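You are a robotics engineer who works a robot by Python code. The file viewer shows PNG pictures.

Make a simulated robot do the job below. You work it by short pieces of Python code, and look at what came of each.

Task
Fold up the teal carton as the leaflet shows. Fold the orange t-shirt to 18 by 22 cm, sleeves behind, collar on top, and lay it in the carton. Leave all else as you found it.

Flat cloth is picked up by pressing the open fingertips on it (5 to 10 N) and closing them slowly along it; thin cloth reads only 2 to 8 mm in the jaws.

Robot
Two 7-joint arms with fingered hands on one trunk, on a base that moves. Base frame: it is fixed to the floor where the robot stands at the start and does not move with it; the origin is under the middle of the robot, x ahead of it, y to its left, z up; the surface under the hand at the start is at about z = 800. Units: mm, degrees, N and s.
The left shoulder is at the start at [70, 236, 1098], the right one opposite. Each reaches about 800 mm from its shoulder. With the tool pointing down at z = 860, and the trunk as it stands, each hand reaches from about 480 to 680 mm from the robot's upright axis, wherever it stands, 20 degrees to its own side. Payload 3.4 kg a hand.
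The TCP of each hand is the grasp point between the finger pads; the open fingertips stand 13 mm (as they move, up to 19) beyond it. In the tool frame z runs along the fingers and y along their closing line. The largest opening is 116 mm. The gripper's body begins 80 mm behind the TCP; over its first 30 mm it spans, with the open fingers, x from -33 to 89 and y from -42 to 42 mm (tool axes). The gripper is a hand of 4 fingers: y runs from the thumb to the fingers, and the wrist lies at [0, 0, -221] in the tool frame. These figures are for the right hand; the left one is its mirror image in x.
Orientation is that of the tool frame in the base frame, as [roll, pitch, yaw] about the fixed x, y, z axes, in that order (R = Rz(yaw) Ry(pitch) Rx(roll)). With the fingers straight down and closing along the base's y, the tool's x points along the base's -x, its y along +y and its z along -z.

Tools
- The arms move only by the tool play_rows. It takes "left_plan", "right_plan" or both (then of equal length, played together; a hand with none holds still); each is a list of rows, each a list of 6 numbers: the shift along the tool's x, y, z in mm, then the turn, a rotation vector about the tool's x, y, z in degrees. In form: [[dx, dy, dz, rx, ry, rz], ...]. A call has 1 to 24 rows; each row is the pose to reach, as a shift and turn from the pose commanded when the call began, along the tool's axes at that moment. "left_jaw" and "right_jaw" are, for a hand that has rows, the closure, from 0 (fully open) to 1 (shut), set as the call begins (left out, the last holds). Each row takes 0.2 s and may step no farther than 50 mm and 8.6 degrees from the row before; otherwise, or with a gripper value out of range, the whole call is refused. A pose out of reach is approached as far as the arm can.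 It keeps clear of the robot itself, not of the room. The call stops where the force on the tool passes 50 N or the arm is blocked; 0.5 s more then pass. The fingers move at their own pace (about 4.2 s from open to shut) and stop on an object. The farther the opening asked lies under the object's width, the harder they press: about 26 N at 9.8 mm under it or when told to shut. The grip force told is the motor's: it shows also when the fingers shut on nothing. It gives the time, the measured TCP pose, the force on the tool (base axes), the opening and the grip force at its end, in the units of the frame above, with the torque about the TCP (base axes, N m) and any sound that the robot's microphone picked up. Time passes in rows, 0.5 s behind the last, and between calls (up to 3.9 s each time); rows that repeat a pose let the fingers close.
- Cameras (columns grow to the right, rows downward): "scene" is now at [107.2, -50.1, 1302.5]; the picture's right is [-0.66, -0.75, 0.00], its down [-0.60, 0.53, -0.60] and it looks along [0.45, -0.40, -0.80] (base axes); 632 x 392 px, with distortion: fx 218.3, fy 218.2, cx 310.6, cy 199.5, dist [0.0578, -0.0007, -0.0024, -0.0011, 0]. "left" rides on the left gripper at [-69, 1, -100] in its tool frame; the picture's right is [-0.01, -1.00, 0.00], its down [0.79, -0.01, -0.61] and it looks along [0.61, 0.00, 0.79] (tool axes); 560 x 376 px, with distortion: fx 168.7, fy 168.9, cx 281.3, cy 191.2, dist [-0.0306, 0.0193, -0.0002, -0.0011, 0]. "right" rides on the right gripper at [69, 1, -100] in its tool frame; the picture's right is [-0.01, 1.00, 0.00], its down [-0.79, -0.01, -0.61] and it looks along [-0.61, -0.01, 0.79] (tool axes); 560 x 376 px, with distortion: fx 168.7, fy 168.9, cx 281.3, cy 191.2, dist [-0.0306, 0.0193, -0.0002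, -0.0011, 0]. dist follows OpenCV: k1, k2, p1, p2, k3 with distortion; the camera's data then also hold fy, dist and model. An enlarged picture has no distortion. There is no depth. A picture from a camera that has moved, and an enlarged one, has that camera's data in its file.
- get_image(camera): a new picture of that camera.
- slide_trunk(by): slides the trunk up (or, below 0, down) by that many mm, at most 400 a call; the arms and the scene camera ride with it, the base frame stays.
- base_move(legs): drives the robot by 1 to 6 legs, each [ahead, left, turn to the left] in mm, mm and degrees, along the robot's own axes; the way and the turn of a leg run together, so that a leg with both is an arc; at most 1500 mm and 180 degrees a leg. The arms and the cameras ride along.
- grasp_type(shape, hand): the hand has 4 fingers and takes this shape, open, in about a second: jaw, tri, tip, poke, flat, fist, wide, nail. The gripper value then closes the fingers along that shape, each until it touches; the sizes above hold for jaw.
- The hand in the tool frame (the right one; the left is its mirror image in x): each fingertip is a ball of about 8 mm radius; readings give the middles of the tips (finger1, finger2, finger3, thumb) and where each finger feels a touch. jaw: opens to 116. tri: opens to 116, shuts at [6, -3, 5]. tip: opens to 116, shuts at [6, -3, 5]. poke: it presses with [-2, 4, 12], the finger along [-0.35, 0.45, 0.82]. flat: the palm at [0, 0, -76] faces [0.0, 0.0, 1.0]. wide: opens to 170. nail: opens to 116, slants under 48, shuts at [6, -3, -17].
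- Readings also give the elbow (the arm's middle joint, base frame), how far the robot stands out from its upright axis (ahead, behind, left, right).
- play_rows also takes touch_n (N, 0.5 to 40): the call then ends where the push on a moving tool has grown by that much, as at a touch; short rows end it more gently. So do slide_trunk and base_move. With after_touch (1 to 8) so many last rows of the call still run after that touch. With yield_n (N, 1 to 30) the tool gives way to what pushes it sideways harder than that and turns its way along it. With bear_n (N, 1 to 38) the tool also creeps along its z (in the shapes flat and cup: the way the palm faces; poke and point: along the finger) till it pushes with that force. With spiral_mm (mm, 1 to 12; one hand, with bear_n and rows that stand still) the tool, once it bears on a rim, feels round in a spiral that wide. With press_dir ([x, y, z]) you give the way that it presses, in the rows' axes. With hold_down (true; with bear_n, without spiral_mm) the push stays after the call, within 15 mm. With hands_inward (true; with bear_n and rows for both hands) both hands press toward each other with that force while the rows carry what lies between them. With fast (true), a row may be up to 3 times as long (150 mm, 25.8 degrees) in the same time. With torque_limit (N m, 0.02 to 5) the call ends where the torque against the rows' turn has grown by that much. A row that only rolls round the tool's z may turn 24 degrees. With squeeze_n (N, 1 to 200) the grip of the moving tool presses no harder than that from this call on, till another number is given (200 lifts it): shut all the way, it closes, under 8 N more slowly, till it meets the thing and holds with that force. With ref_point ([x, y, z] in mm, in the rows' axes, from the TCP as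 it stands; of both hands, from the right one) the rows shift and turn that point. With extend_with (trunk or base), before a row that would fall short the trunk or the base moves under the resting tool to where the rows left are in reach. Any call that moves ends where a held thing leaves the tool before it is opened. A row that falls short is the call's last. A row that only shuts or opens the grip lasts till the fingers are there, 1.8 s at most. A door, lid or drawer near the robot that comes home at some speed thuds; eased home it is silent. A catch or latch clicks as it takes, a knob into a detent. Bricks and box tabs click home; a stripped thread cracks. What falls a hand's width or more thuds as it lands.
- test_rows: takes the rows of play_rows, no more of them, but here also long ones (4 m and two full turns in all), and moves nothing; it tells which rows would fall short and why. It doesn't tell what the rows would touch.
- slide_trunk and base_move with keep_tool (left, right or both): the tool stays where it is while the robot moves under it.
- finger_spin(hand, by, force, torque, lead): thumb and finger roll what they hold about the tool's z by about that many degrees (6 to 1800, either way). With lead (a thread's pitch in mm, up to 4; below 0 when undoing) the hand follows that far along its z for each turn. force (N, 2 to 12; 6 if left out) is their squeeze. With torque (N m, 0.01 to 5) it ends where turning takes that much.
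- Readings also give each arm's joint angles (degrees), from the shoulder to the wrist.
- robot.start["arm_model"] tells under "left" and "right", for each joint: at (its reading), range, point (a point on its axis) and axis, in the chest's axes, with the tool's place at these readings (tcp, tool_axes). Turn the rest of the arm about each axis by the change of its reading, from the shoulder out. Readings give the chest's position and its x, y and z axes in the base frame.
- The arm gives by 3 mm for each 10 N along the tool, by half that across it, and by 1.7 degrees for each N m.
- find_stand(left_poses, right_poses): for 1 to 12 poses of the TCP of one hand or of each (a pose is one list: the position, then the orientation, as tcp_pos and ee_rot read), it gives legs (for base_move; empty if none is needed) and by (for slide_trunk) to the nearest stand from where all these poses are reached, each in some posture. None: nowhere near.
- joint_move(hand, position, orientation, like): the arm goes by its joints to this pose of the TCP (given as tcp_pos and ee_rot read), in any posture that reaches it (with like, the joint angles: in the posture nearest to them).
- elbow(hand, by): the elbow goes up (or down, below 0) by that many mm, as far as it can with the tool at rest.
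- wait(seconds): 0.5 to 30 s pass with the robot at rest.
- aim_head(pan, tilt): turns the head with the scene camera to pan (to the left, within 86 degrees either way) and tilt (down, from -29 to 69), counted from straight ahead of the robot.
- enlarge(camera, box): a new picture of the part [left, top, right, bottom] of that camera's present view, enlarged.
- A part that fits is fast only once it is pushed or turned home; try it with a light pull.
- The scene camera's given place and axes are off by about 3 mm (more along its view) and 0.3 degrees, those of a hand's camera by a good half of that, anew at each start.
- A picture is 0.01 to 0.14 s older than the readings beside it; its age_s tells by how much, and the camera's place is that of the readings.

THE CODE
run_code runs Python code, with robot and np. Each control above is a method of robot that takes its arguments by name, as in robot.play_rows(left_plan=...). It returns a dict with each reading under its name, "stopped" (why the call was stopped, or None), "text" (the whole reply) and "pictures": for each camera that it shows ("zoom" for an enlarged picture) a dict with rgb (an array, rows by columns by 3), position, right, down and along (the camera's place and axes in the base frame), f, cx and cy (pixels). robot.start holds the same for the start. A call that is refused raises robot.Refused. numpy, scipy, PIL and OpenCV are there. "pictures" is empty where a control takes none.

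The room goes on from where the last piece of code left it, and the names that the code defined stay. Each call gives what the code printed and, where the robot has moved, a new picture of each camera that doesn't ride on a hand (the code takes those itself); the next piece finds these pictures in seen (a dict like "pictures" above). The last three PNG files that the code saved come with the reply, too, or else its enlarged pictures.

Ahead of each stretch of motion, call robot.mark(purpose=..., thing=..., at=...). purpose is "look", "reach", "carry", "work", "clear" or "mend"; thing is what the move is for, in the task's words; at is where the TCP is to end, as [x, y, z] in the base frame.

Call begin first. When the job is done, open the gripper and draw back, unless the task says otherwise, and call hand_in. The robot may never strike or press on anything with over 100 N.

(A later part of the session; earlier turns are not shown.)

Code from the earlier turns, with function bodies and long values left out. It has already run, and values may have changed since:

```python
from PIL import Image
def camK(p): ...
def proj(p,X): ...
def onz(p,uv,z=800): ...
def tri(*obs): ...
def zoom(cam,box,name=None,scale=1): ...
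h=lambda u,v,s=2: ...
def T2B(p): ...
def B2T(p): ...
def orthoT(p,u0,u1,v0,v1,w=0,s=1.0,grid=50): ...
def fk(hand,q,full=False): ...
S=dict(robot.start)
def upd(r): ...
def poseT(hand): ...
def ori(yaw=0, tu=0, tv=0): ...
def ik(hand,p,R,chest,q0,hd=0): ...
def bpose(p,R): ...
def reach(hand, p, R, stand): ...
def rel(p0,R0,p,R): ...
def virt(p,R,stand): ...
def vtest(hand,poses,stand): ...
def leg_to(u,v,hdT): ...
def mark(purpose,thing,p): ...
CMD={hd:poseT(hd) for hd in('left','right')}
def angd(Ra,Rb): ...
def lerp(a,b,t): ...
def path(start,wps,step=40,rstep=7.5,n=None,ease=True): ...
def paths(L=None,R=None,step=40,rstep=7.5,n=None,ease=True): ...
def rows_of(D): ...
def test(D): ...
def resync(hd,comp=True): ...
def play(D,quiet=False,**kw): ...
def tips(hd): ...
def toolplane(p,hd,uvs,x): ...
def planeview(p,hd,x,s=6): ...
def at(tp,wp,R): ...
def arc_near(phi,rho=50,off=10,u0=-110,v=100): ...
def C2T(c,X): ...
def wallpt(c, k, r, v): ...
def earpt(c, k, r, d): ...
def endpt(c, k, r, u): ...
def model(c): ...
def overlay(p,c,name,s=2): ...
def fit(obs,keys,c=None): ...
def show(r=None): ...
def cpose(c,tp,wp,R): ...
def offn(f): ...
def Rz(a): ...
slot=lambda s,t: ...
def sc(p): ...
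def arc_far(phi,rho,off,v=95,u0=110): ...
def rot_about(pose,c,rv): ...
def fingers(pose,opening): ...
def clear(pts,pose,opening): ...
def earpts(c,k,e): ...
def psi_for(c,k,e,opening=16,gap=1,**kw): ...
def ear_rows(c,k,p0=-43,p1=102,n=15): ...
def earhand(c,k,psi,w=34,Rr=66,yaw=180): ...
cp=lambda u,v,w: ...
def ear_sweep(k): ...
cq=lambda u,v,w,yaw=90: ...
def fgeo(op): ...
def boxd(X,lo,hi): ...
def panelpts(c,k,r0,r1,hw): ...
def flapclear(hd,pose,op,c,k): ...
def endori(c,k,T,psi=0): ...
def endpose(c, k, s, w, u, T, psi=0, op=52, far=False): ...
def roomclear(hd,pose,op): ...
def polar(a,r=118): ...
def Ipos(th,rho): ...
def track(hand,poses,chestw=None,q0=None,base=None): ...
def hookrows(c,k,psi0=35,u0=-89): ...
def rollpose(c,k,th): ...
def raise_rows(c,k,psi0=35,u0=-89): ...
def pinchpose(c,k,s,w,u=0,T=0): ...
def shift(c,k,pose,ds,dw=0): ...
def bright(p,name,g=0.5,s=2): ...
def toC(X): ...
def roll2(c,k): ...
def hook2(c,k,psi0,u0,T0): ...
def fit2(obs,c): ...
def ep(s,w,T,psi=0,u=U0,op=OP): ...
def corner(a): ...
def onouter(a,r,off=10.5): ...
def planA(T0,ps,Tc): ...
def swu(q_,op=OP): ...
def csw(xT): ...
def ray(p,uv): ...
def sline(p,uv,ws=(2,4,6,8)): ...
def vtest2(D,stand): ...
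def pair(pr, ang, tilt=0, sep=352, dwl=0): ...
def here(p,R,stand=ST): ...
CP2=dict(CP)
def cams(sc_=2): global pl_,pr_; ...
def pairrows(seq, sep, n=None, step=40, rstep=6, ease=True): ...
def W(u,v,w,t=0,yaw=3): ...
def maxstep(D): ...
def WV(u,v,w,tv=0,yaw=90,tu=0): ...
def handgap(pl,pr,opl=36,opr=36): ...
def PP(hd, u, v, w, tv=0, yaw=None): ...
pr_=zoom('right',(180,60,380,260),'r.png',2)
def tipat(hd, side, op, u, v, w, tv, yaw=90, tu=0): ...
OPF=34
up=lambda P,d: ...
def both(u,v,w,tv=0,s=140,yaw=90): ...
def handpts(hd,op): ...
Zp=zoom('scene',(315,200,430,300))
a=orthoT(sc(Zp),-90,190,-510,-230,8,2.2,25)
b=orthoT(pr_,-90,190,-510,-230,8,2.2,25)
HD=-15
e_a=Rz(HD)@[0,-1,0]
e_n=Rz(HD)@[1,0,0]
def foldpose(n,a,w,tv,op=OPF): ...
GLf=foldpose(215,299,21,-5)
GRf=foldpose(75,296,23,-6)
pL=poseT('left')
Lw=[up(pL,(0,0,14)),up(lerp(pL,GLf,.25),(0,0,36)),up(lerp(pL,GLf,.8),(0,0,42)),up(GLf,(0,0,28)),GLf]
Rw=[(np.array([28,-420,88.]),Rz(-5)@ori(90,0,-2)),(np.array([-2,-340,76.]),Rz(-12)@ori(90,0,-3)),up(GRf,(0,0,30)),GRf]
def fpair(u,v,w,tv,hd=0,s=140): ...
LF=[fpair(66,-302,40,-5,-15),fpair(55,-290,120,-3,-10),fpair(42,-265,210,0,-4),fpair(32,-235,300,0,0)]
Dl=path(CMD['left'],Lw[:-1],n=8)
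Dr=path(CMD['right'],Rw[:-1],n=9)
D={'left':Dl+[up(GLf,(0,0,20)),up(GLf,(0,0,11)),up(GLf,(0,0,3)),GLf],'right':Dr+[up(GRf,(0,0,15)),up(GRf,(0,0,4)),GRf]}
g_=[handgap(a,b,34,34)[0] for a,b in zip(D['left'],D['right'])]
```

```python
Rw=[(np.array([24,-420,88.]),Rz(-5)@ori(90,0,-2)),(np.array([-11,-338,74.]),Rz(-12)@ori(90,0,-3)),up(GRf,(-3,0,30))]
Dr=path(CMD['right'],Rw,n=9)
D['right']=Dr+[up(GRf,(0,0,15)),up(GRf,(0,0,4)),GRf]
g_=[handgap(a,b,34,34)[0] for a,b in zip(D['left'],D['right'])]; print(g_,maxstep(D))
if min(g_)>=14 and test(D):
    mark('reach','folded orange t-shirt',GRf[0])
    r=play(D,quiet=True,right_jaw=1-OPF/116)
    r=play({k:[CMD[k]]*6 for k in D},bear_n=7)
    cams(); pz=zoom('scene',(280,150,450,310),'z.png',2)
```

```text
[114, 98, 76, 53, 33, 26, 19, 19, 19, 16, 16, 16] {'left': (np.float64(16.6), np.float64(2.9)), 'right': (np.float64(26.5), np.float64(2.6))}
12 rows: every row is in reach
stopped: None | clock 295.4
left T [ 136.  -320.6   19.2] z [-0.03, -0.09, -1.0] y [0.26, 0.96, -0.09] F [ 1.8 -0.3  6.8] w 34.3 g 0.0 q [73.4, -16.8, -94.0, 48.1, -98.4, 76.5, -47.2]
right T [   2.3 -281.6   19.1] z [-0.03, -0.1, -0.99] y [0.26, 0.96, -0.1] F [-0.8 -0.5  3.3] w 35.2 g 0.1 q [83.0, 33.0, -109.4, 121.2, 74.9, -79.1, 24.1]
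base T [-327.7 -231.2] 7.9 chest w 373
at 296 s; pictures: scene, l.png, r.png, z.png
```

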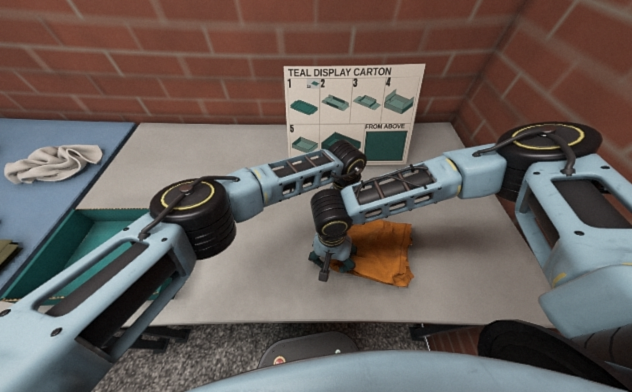

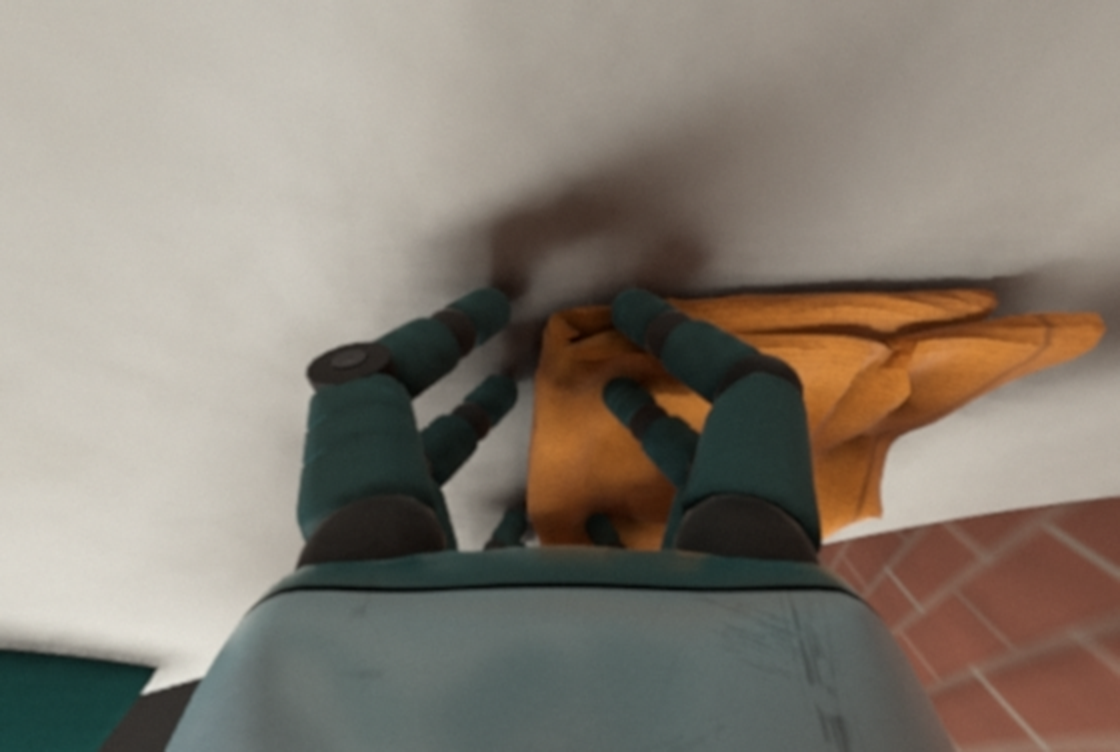

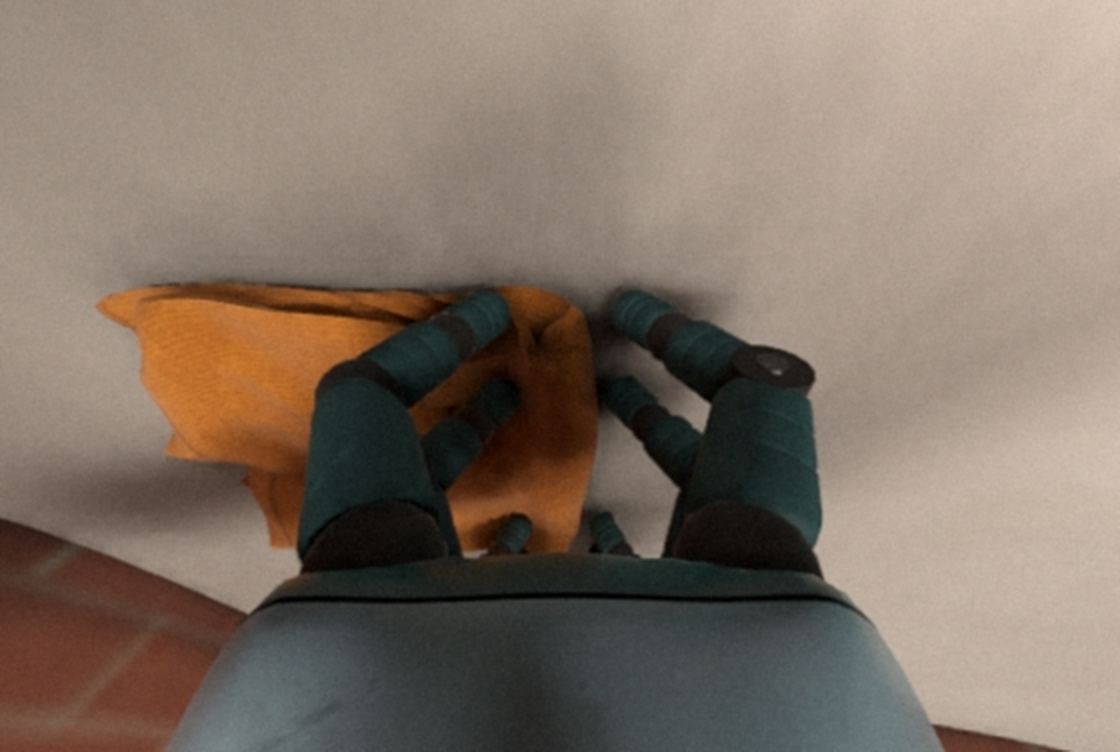

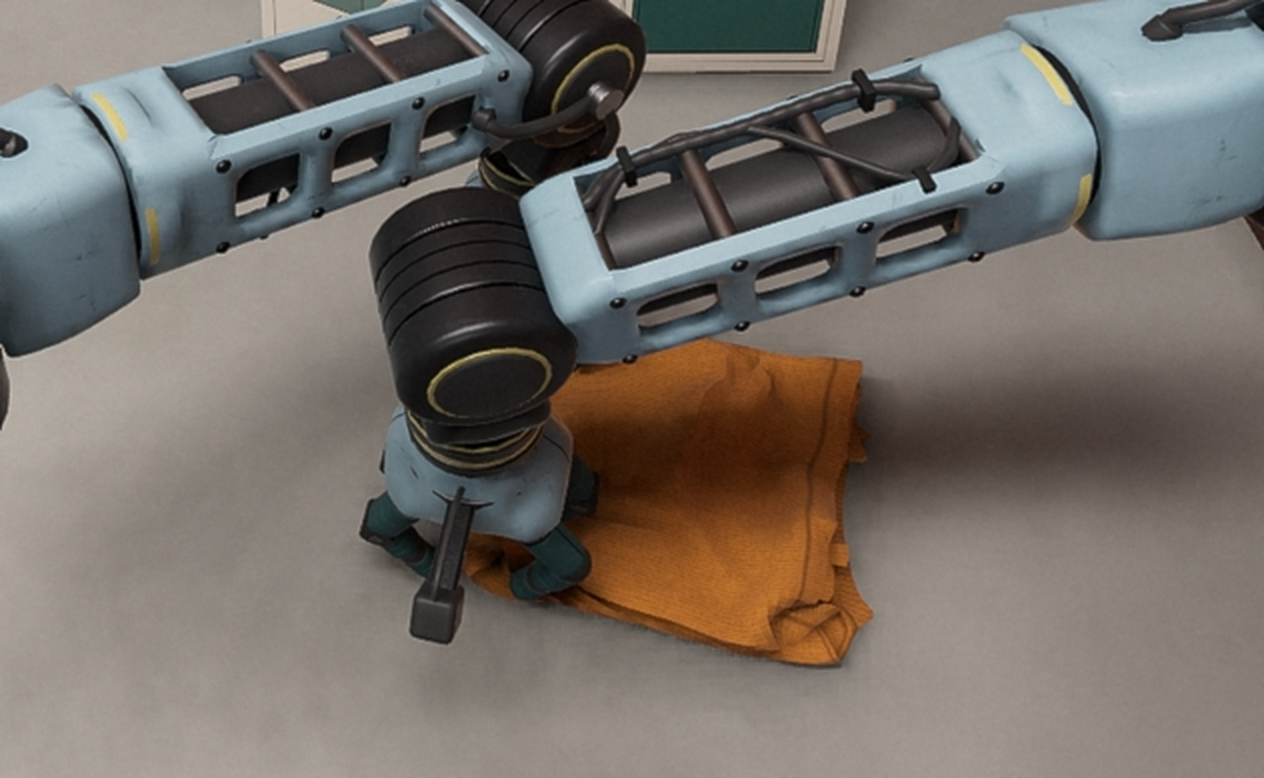

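```python
mark('work','folded orange t-shirt',CMD['right'][0])
tl=[-5,-6,-7,-9,-11,-13,-13]; tr=[-6,-7,-8,-10,-12,-14,-14]
D={'left':[(CMD['left'][0],Rz(HD)@ori(90,0,t)) for t in tl],'right':[(CMD['right'][0]+[0,0,-1.2],Rz(HD)@ori(90,0,t)) for t in tr]}
if test(D):
    r=play(D,bear_n=7,left_jaw=1,right_jaw=1)
    print(S['left_fingertips'],S['right_fingertips'])
    pl_=zoom('left',(200,100,400,290),'l.png',2); pr_=zoom('right',(160,100,360,290),'r.png',2); pz=zoom('scene',(290,210,430,310),'z.png',2)
```

```text
7 rows: every row is in reach
stopped: None | clock 297.7
  > right_touch: [[20.6, 10.4, 14.1], -, -, -]
left T [ 135.9 -319.    17.8] z [-0.06, -0.22, -0.97] y [0.25, 0.94, -0.23] F [1.  0.7 2.4] w 0.0 g 23.0 q [71.4, -10.7, -91.1, 53.6, -96.2, 72.4, -49.5]
right T [   2.3 -280.3   16.5] z [-0.06, -0.23, -0.97] y [0.25, 0.94, -0.24] F [ 0.9 -0.   5.6] w 0.0 g 26.0 q [82.7, 26.1, -109.4, 114.7, 79.6, -85.3, 23.9]
base T [-327.8 -231.1] 7.9 chest w 373
[[-19.2, 7.0, 7.4], [19.1, 3.6, 4.9], [19.2, -23.7, 4.9], [-17.8, -4.1, 5.6]] [[18.7, 9.2, 4.9], [-18.7, 2.2, 3.9], [-19.4, -24.3, 3.8], [19.2, -7.7, 5.5]]
at 299 s; pictures: scene, l.png, r.png, z.png
```

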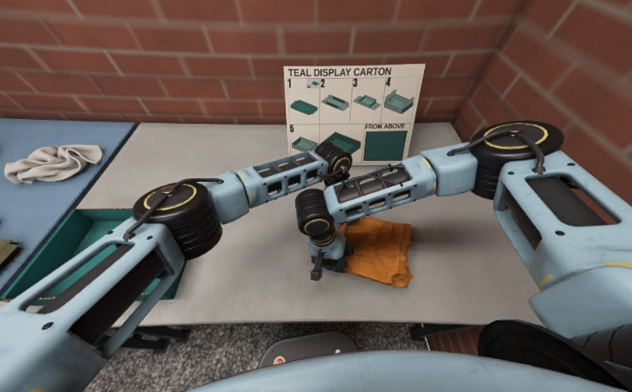

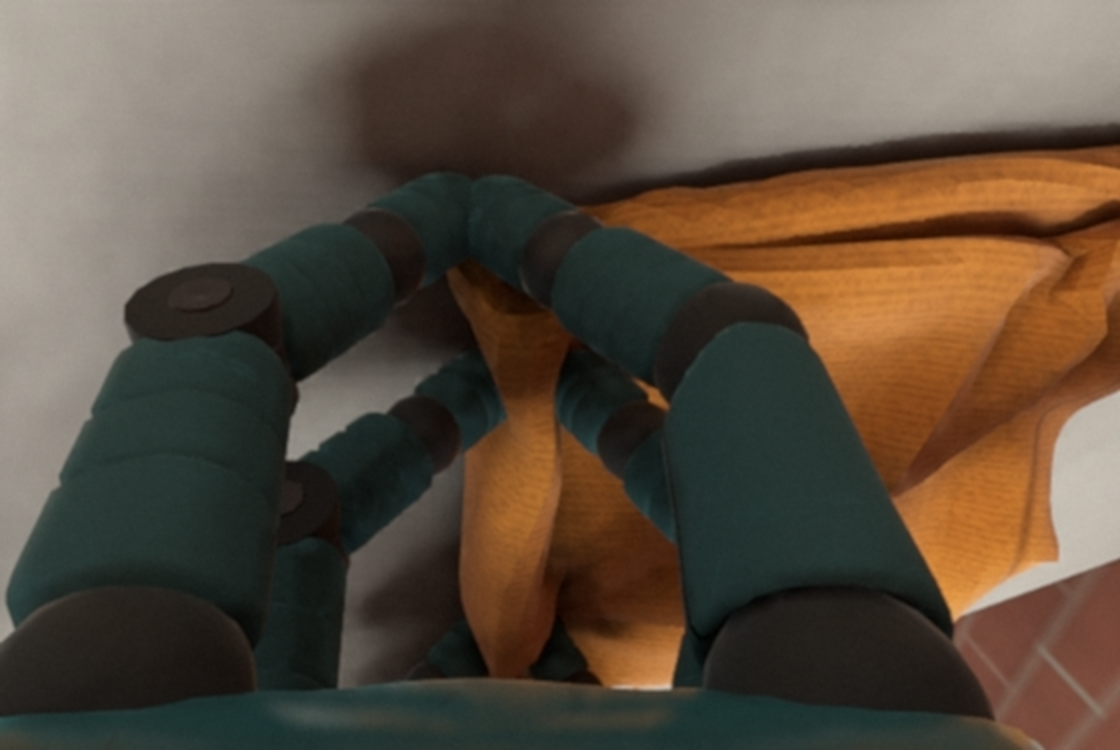

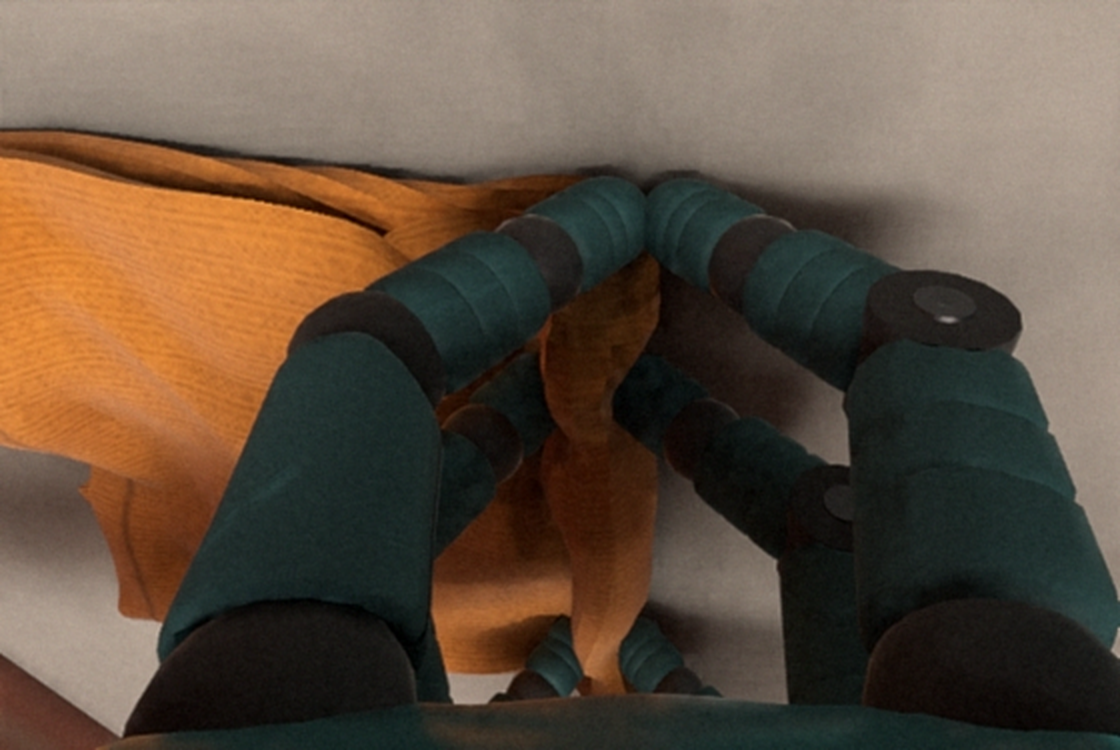

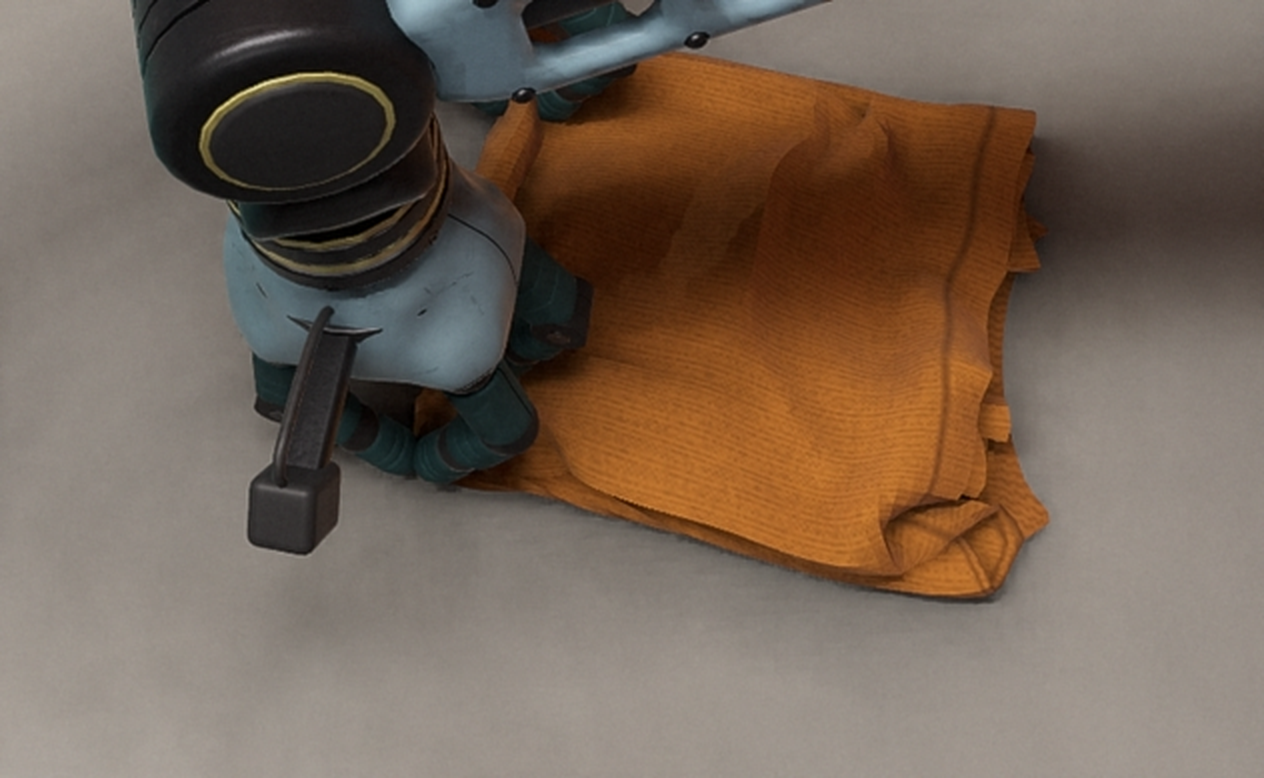

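```python
def frows(seq,n,ease=True):
    X=np.array(seq,float); c=np.r_[0,np.cumsum(np.linalg.norm(np.diff(X[:,:3],axis=0),axis=1)+2*np.abs(np.diff(X[:,3])))]
    t=np.arange(1,n+1)/n
    if ease: t=t-0.13*np.sin(2*np.pi*t)/(2*np.pi)
    Y=np.stack([np.interp(t*c[-1],c,X[:,j]) for j in range(5)],1); P=[fpair(*y,s=139.2) for y in Y]
    return {'left':[p[0] for p in P],'right':[p[1] for p in P]}
D=frows([(69,-299.6,15,-13.5,-16),(68,-299,45,-12,-15),(58,-290,125,-7,-11)],8)
if test(D):
    mark('carry','folded orange t-shirt',(-38,170,35))
    r=play(D); print(S['left_fingertips'],S['right_fingertips']); cams(); pz=zoom('scene',(270,150,450,310),'z.png',2)
```

```text
8 rows: every row is in reach
stopped: None | clock 300.8
left T [ 126.8 -303.7  125. ] z [-0.02, -0.12, -0.99] y [0.19, 0.97, -0.12] F [ 0.   0.  -1.1] w 0.0 g 26.2 q [83.2, -6.6, -86.7, 67.4, -93.8, 85.3, -35.2]
right T [ -10.5 -278.1  123.7] z [-0.03, -0.12, -0.99] y [0.19, 0.97, -0.13] F [-0.8 -1.  -0.8] w 0.0 g 25.9 q [92.6, 34.0, -98.2, 128.5, 90.4, -90.1, 23.2]
base T [-327.7 -231.2] 7.9 chest w 373
[[-19.3, 8.1, 6.4], [18.9, 0.5, 2.8], [19.4, -19.0, 4.6], [-18.1, -2.7, 5.7]] [[18.9, 5.2, 4.4], [-18.8, -0.1, 2.6], [-18.3, -21.7, 4.2], [18.4, -4.3, 3.7]]
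at 301 s; pictures: scene, l.png, r.png, z.png
```

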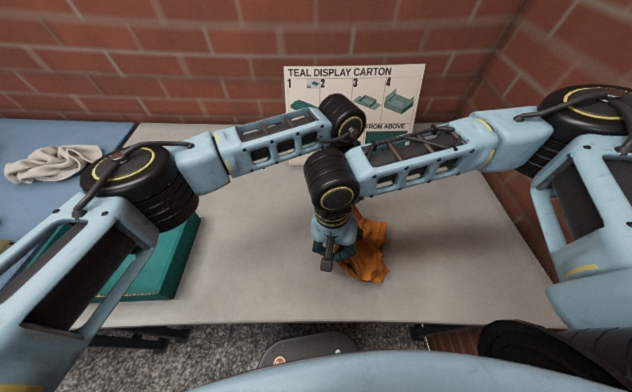

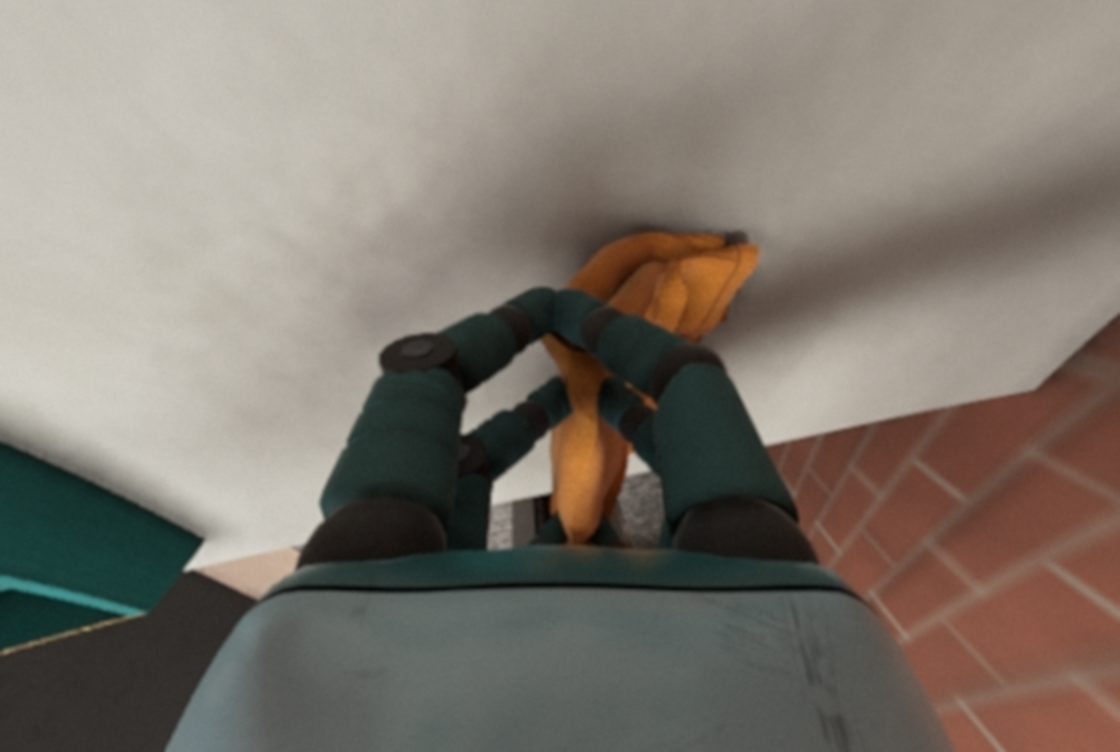

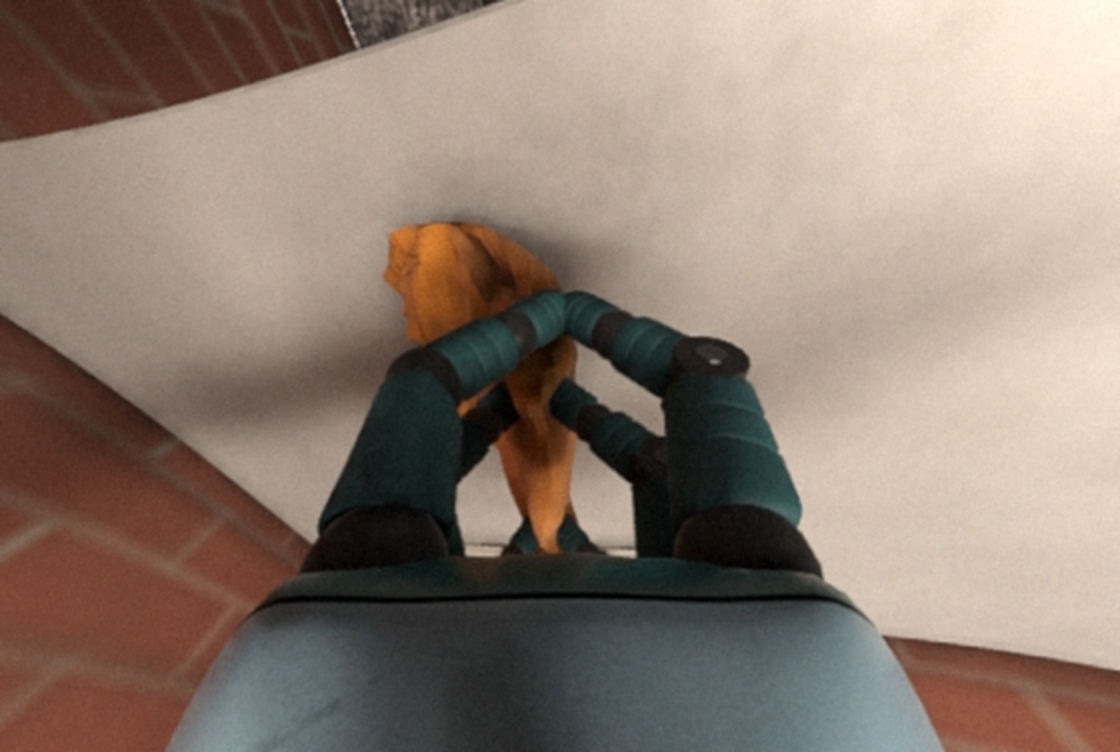

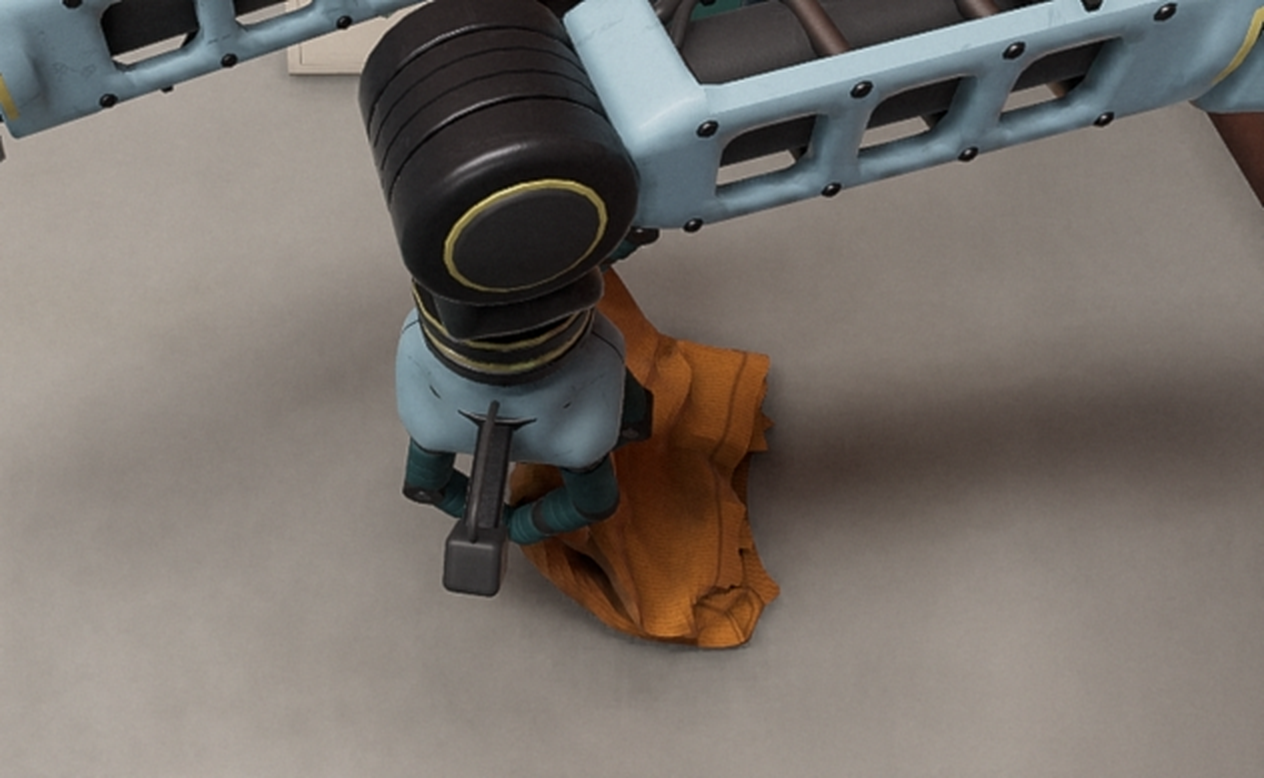

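```python
ps_=robot.get_image(camera='scene')['pictures']['scene']
p1=zoom('scene',(60,310,380,392),'a.png',2)
for uv in [(186,337),(165,348),(155,352)]:
    print(uv,[B2T(onz(ps_,uv,z_)[0]).round().tolist() for z_ in (0,40)])
for z_ in (150,200,250,300): print(z_,[B2T(onz(ps_,uv,z_)[0]).round().tolist()[:2] for uv in((259,365),(268,343),(285,335),(330,333),(348,338),(358,350))])
ST2=(-420,205,0)
c0=virt(np.array([32,362,305.]),np.eye(3),ST2); print(c0[0],np.degrees(np.arctan2(c0[1][1,0],c0[1][0,0])))
LIFT=frows([(58,-290,125,-7,-11),(55,-270,200,-3,-7),(62,-215,265,0,-2),(c0[0][0],c0[0][1],305,0,7.9)],18)
print(maxstep(LIFT),test(LIFT))
CS=[fpair(32,150,305,0),fpair(32,362,305,0),fpair(32,365,225,0),fpair(32,270,125,0),fpair(32,170,35,0),fpair(32,170,35,12),fpair(32,170,120,0)]
for st in (ST2+(0,),(-420,220,0,0),(-430,205,0,0)):
    print(st,vtest2({'left':[c[0] for c in CS],'right':[c[1] for c in CS]},st))
```

```text
(186, 337) [[-91.0, 422.0, -800.0], [-94.0, 403.0, -760.0]]
(165, 348) [[-133.0, 509.0, -800.0], [-135.0, 488.0, -760.0]]
(155, 352) [[-147.0, 551.0, -800.0], [-149.0, 528.0, -760.0]]
150 [[-213.0, 1.0], [-136.0, -29.0], [-107.0, -105.0], [-100.0, -318.0], [-120.0, -401.0], [-164.0, -441.0]]
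200 [[-213.0, -9.0], [-139.0, -37.0], [-111.0, -110.0], [-105.0, -314.0], [-123.0, -394.0], [-166.0, -432.0]]
250 [[-212.0, -18.0], [-141.0, -45.0], [-115.0, -115.0], [-109.0, -310.0], [-127.0, -386.0], [-167.0, -423.0]]
300 [[-212.0, -27.0], [-144.0, -53.0], [-119.0, -120.0], [-113.0, -306.0], [-130.0, -379.0], [-169.0, -415.0]]
[ 98.6 -13.9 305. ] 7.85
18 rows: every row is in reach
{'left': (np.float64(25.5), np.float64(1.5)), 'right': (np.float64(22.8), np.float64(1.5))} True
(-420, 205, 0, 0) every row is in reach
(-420, 220, 0, 0) every row is in reach
(-430, 205, 0, 0) every row is in reach
at 301 s; pictures: scene, a.png
```

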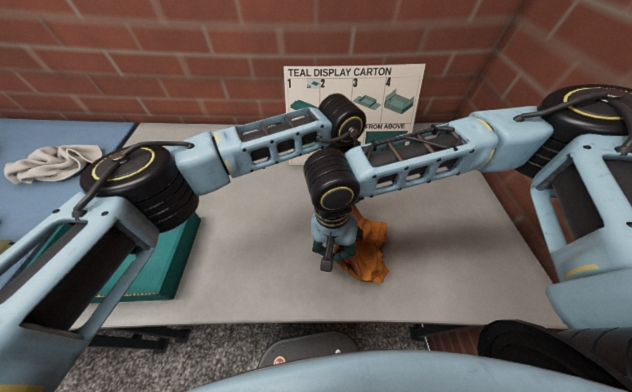

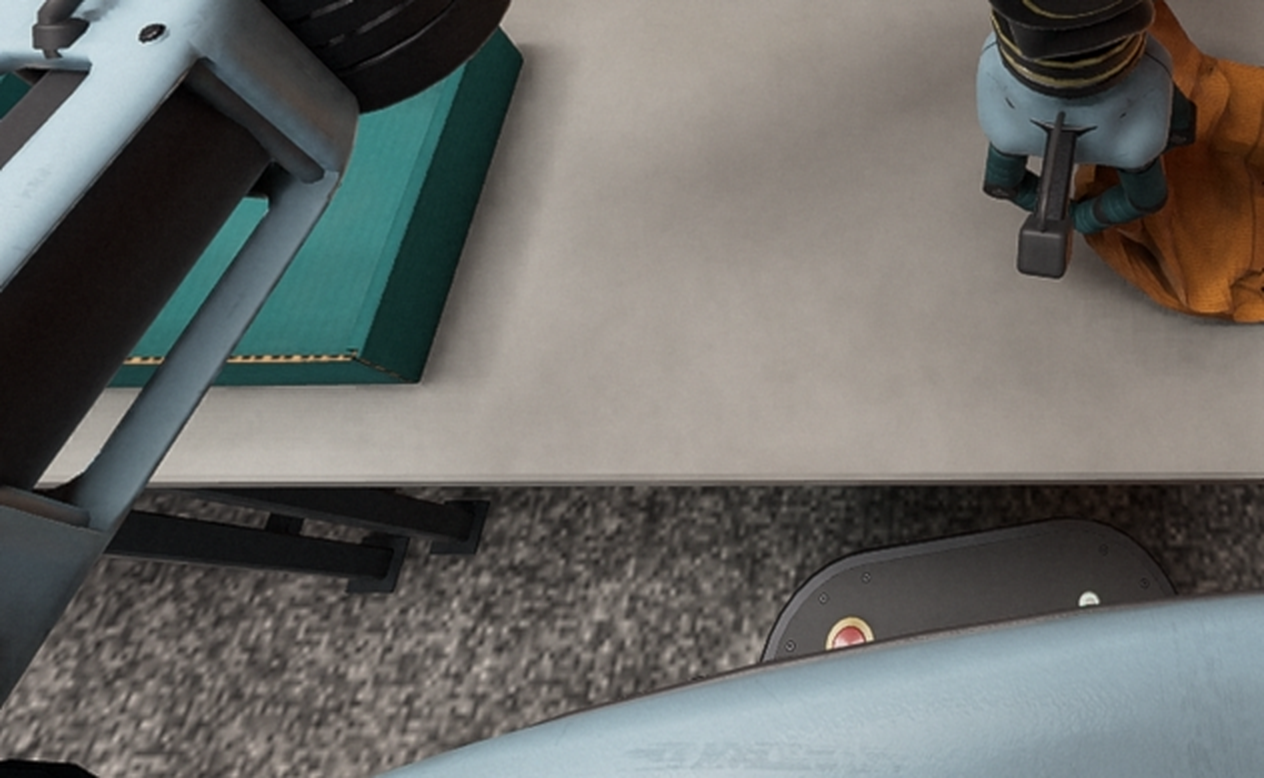

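```python
r=play(LIFT); print(S['left_fingertips'],S['right_fingertips']); cams(); pz=zoom('scene',(130,60,330,270),'z.png',2)
```

```text
stopped: None | clock 305.7
left T [167.6  -4.9 303.8] z [0.0, -0.0, -1.0] y [-0.13, 0.99, -0.0] F [ 0.2 -0.  -0.7] w 0.0 g 26.2 q [104.6, 32.0, -83.6, 78.7, -80.3, 105.9, -41.2]
right T [ 29.2 -24.7 303.5] z [0.0, -0.0, -1.0] y [-0.14, 0.99, -0.0] F [-0.  -1.2 -0.1] w 0.0 g 26.1 q [109.6, -16.0, -81.9, 62.6, 105.5, -100.8, -8.6]
base T [-327.7 -231.2] 7.9 chest w 372
[[-19.3, 8.1, 6.4], [18.9, 0.5, 2.8], [19.4, -19.0, 4.6], [-18.1, -2.7, 5.7]] [[18.9, 5.2, 4.4], [-18.8, -0.1, 2.6], [-18.8, -19.6, 3.9], [18.4, -4.3, 3.7]]
at 308 s; pictures: scene, l.png, r.png, z.png
```

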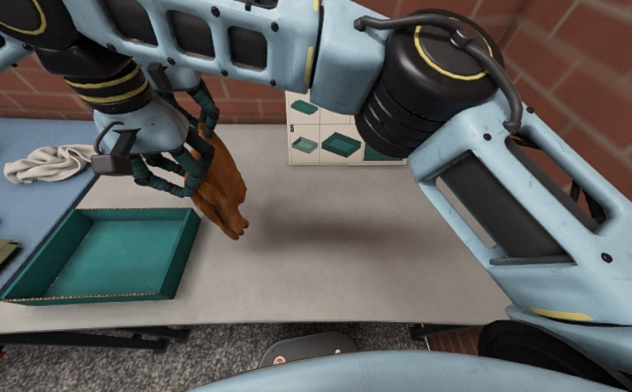

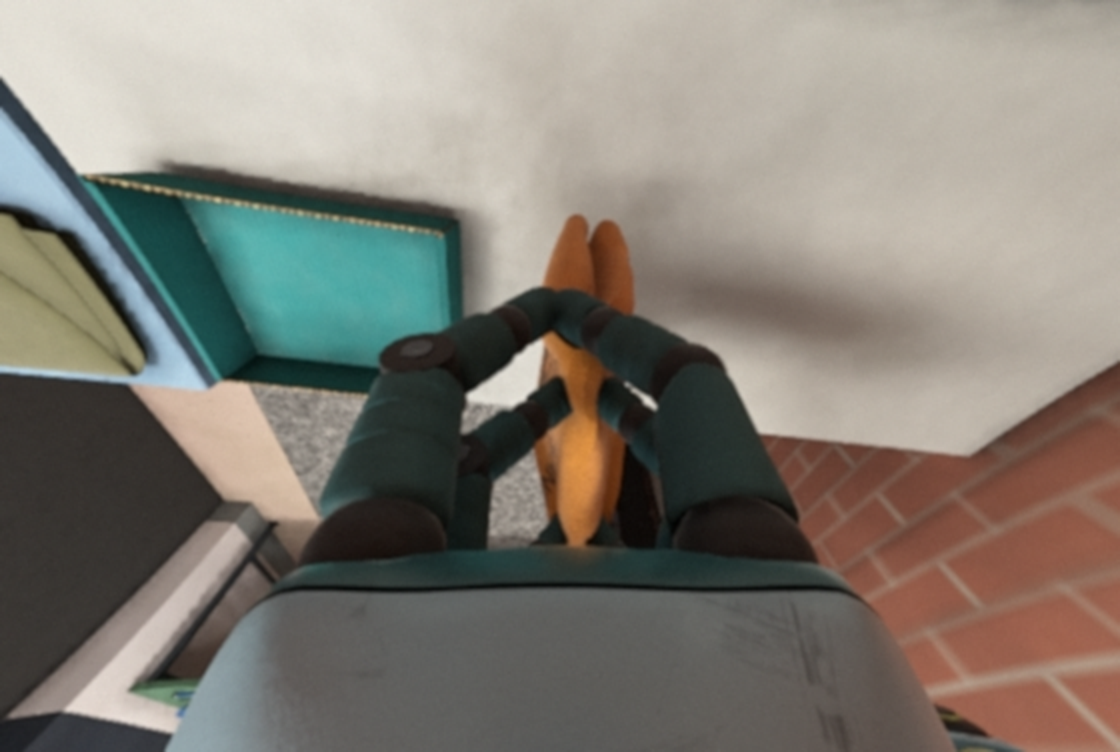

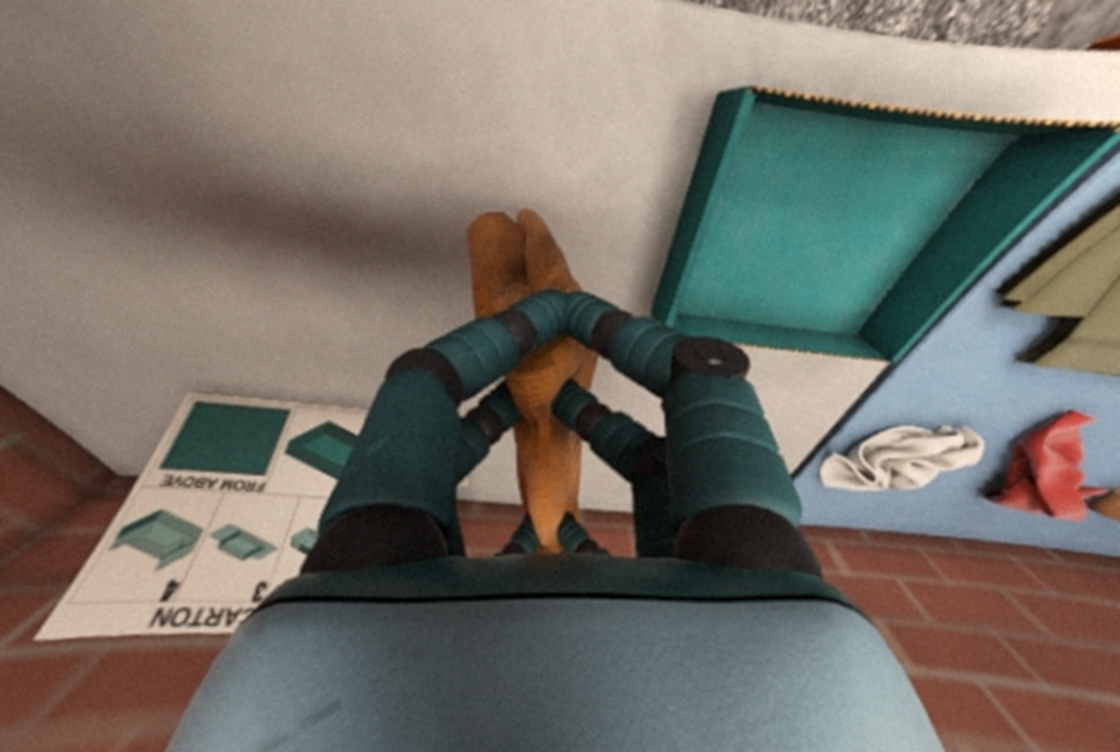

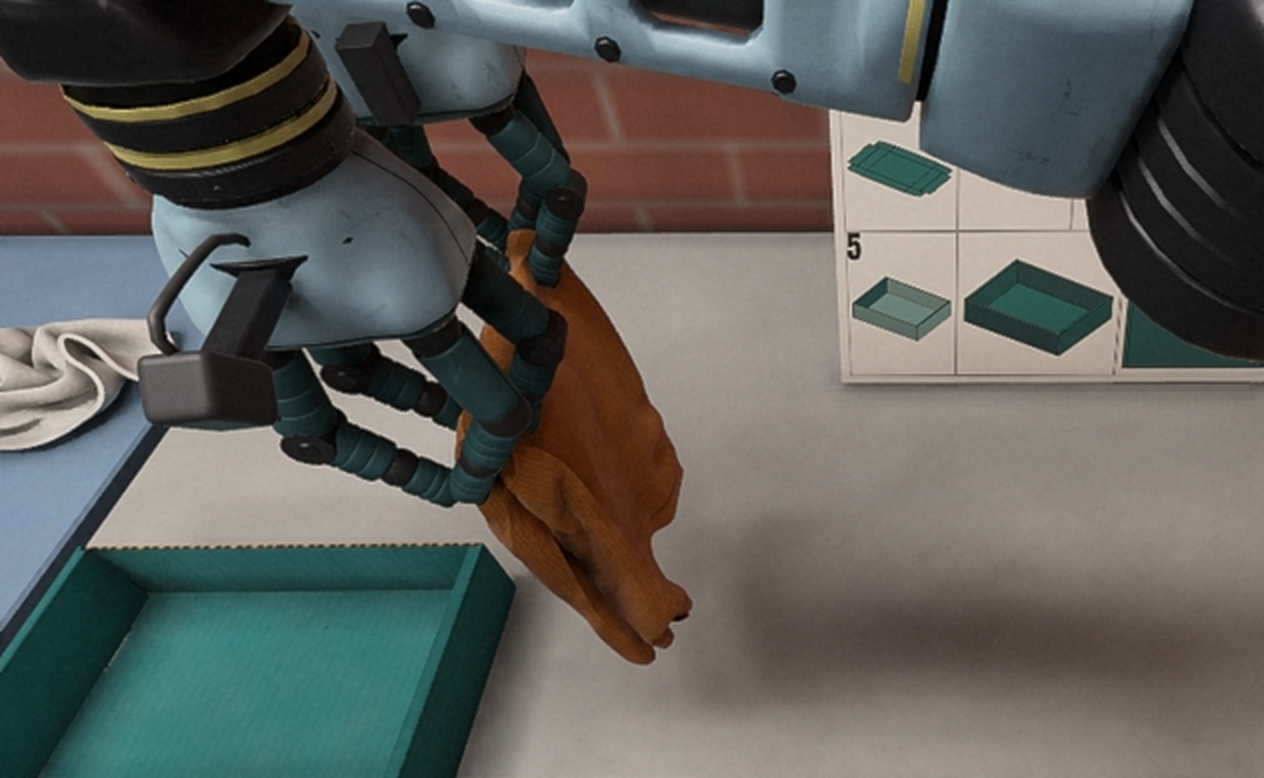

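```python
for a,b in(((648,660),(527,210)),((688,603),(485,214))):
    X,e=tri((sc(pz),h(*a)),(pr_,h(*b))); print(B2T(X).round(),e)
Zc2=zoom('scene',(0,190,215,320))
obs=[(pr_,h(751,89),lambda c:wallpt(c,'N',62,-146.5)),(pl_,h(443,233),lambda c:wallpt(c,'F',62,-146.5)),(pl_,h(88,178),lambda c:wallpt(c,'F',62,146.5)),(sc(pz),h(88,548),lambda c:wallpt(c,'F',62,146.5))]
CP2.update(N=88,F=88); CP2=fit(obs,['u','v','yaw'],CP2)
overlay(sc(Zc2),CP2,'a.png',2); overlay(pr_,CP2,'b.png',2); overlay(pl_,CP2,'c.png',2)
```

```text
[ 18. -54. 117.] [0.8, 0.8]
[ 22. -83. 163.] [9.6, 9.6]
{'u': 27.8, 'v': 250.4, 'yaw': 0.8} res [-2.5 -3.1  0.2 -1.1 -1.7 -0.6 -0.7 -0.5]
at 308 s; pictures: a.png, b.png, c.png
```

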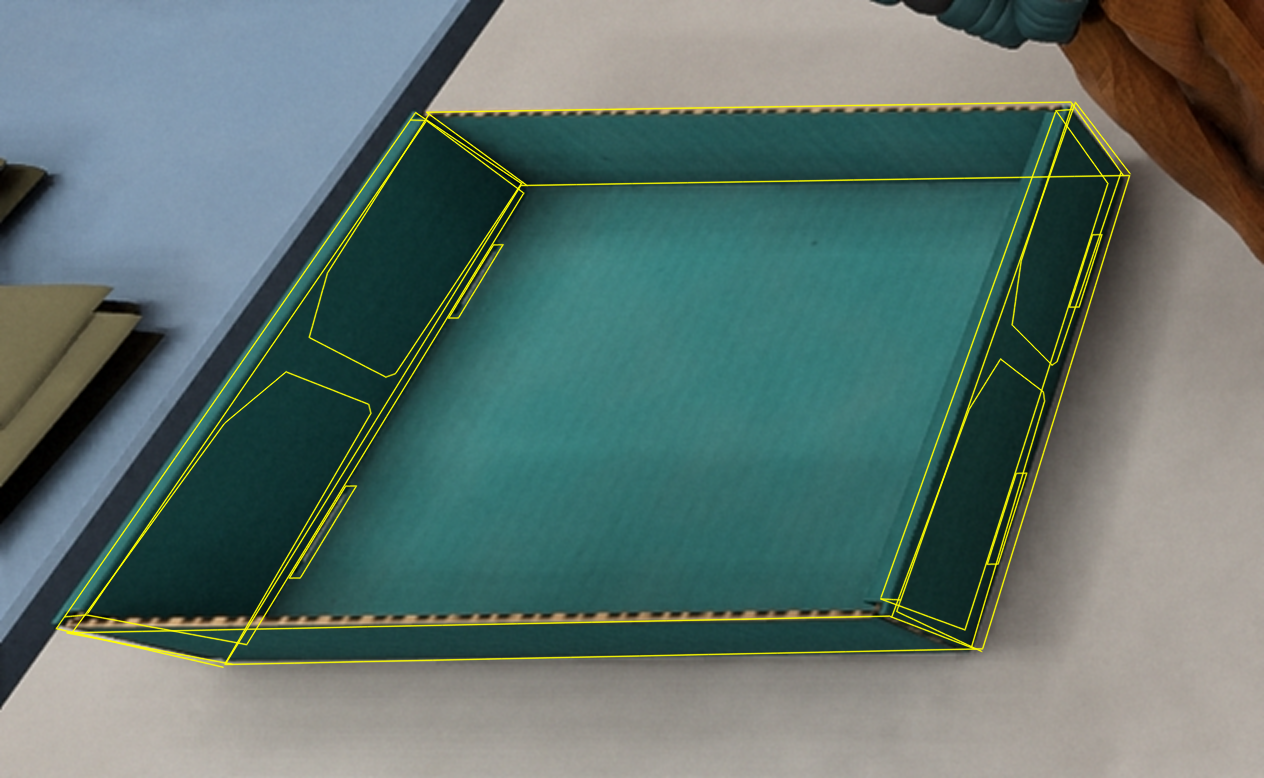

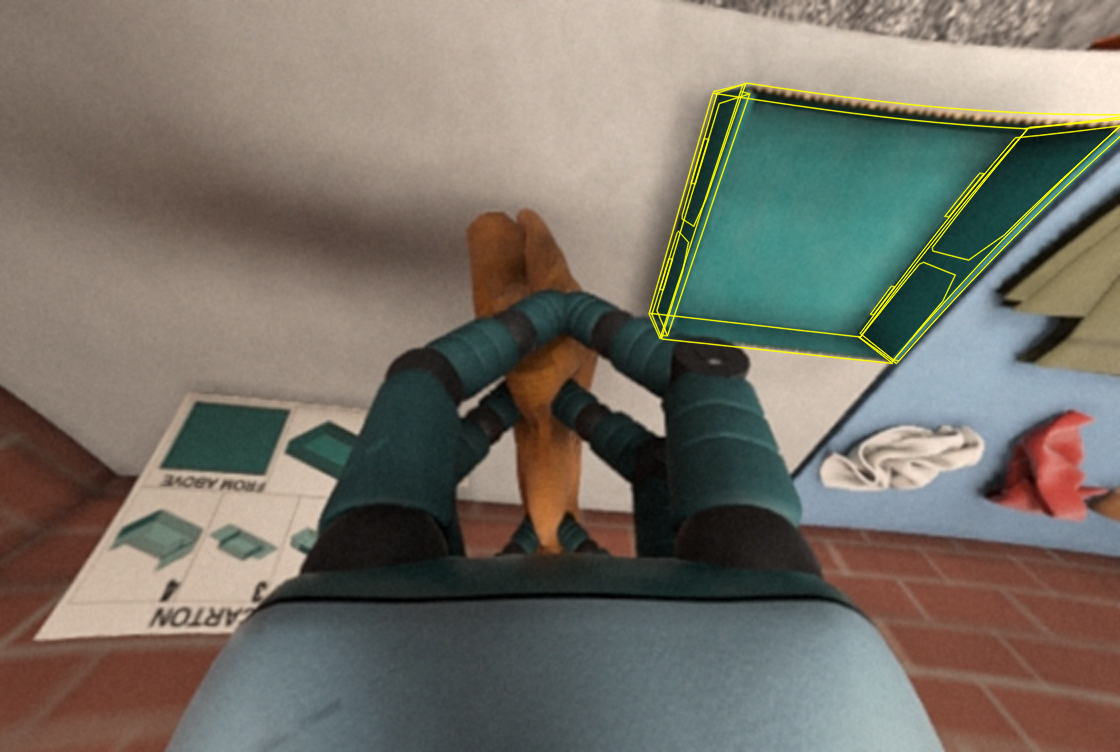

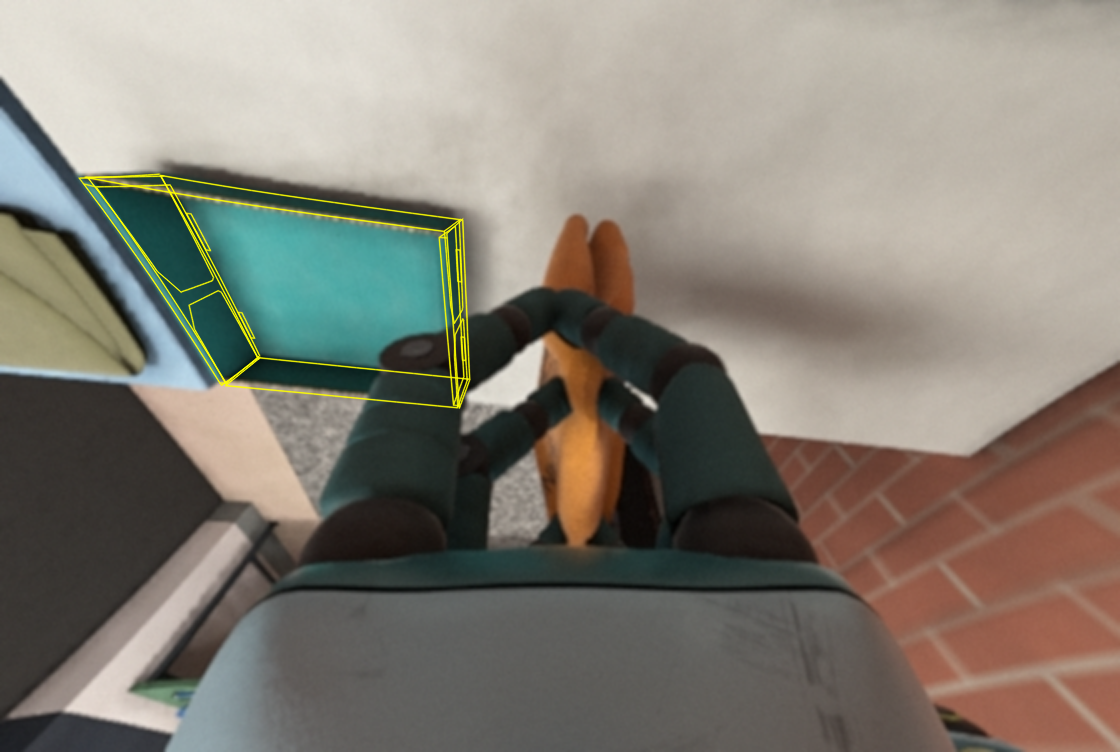

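```python
CP2.update(u=28.5,v=250.5,N=91)
CS=[fpair(27,390,305,0,0.8),fpair(26,395,215,0,0.8),fpair(27,325,178,0,0.8),fpair(28,250,115,0,0.8),fpair(29,160,32,0,0.8),fpair(29,148,28,0,0.8),fpair(29,160,120,0,0.8)]
good=[]
for st in ((-425,232,0,0),(-425,222,0,0),(-415,228,0,0),(-425,215,0,0),(-435,232,0,0),(-425,242,0,0)):
    t=vtest2({'left':[c[0] for c in CS],'right':[c[1] for c in CS]},st); print(st,t)
```

```text
(-425, 232, 0, 0) every row is in reach
(-425, 222, 0, 0) every row is in reach
(-415, 228, 0, 0) every row is in reach
(-425, 215, 0, 0) every row is in reach
(-435, 232, 0, 0) every row is in reach
(-425, 242, 0, 0) every row is in reach
at 308 s; pictures: scene
```

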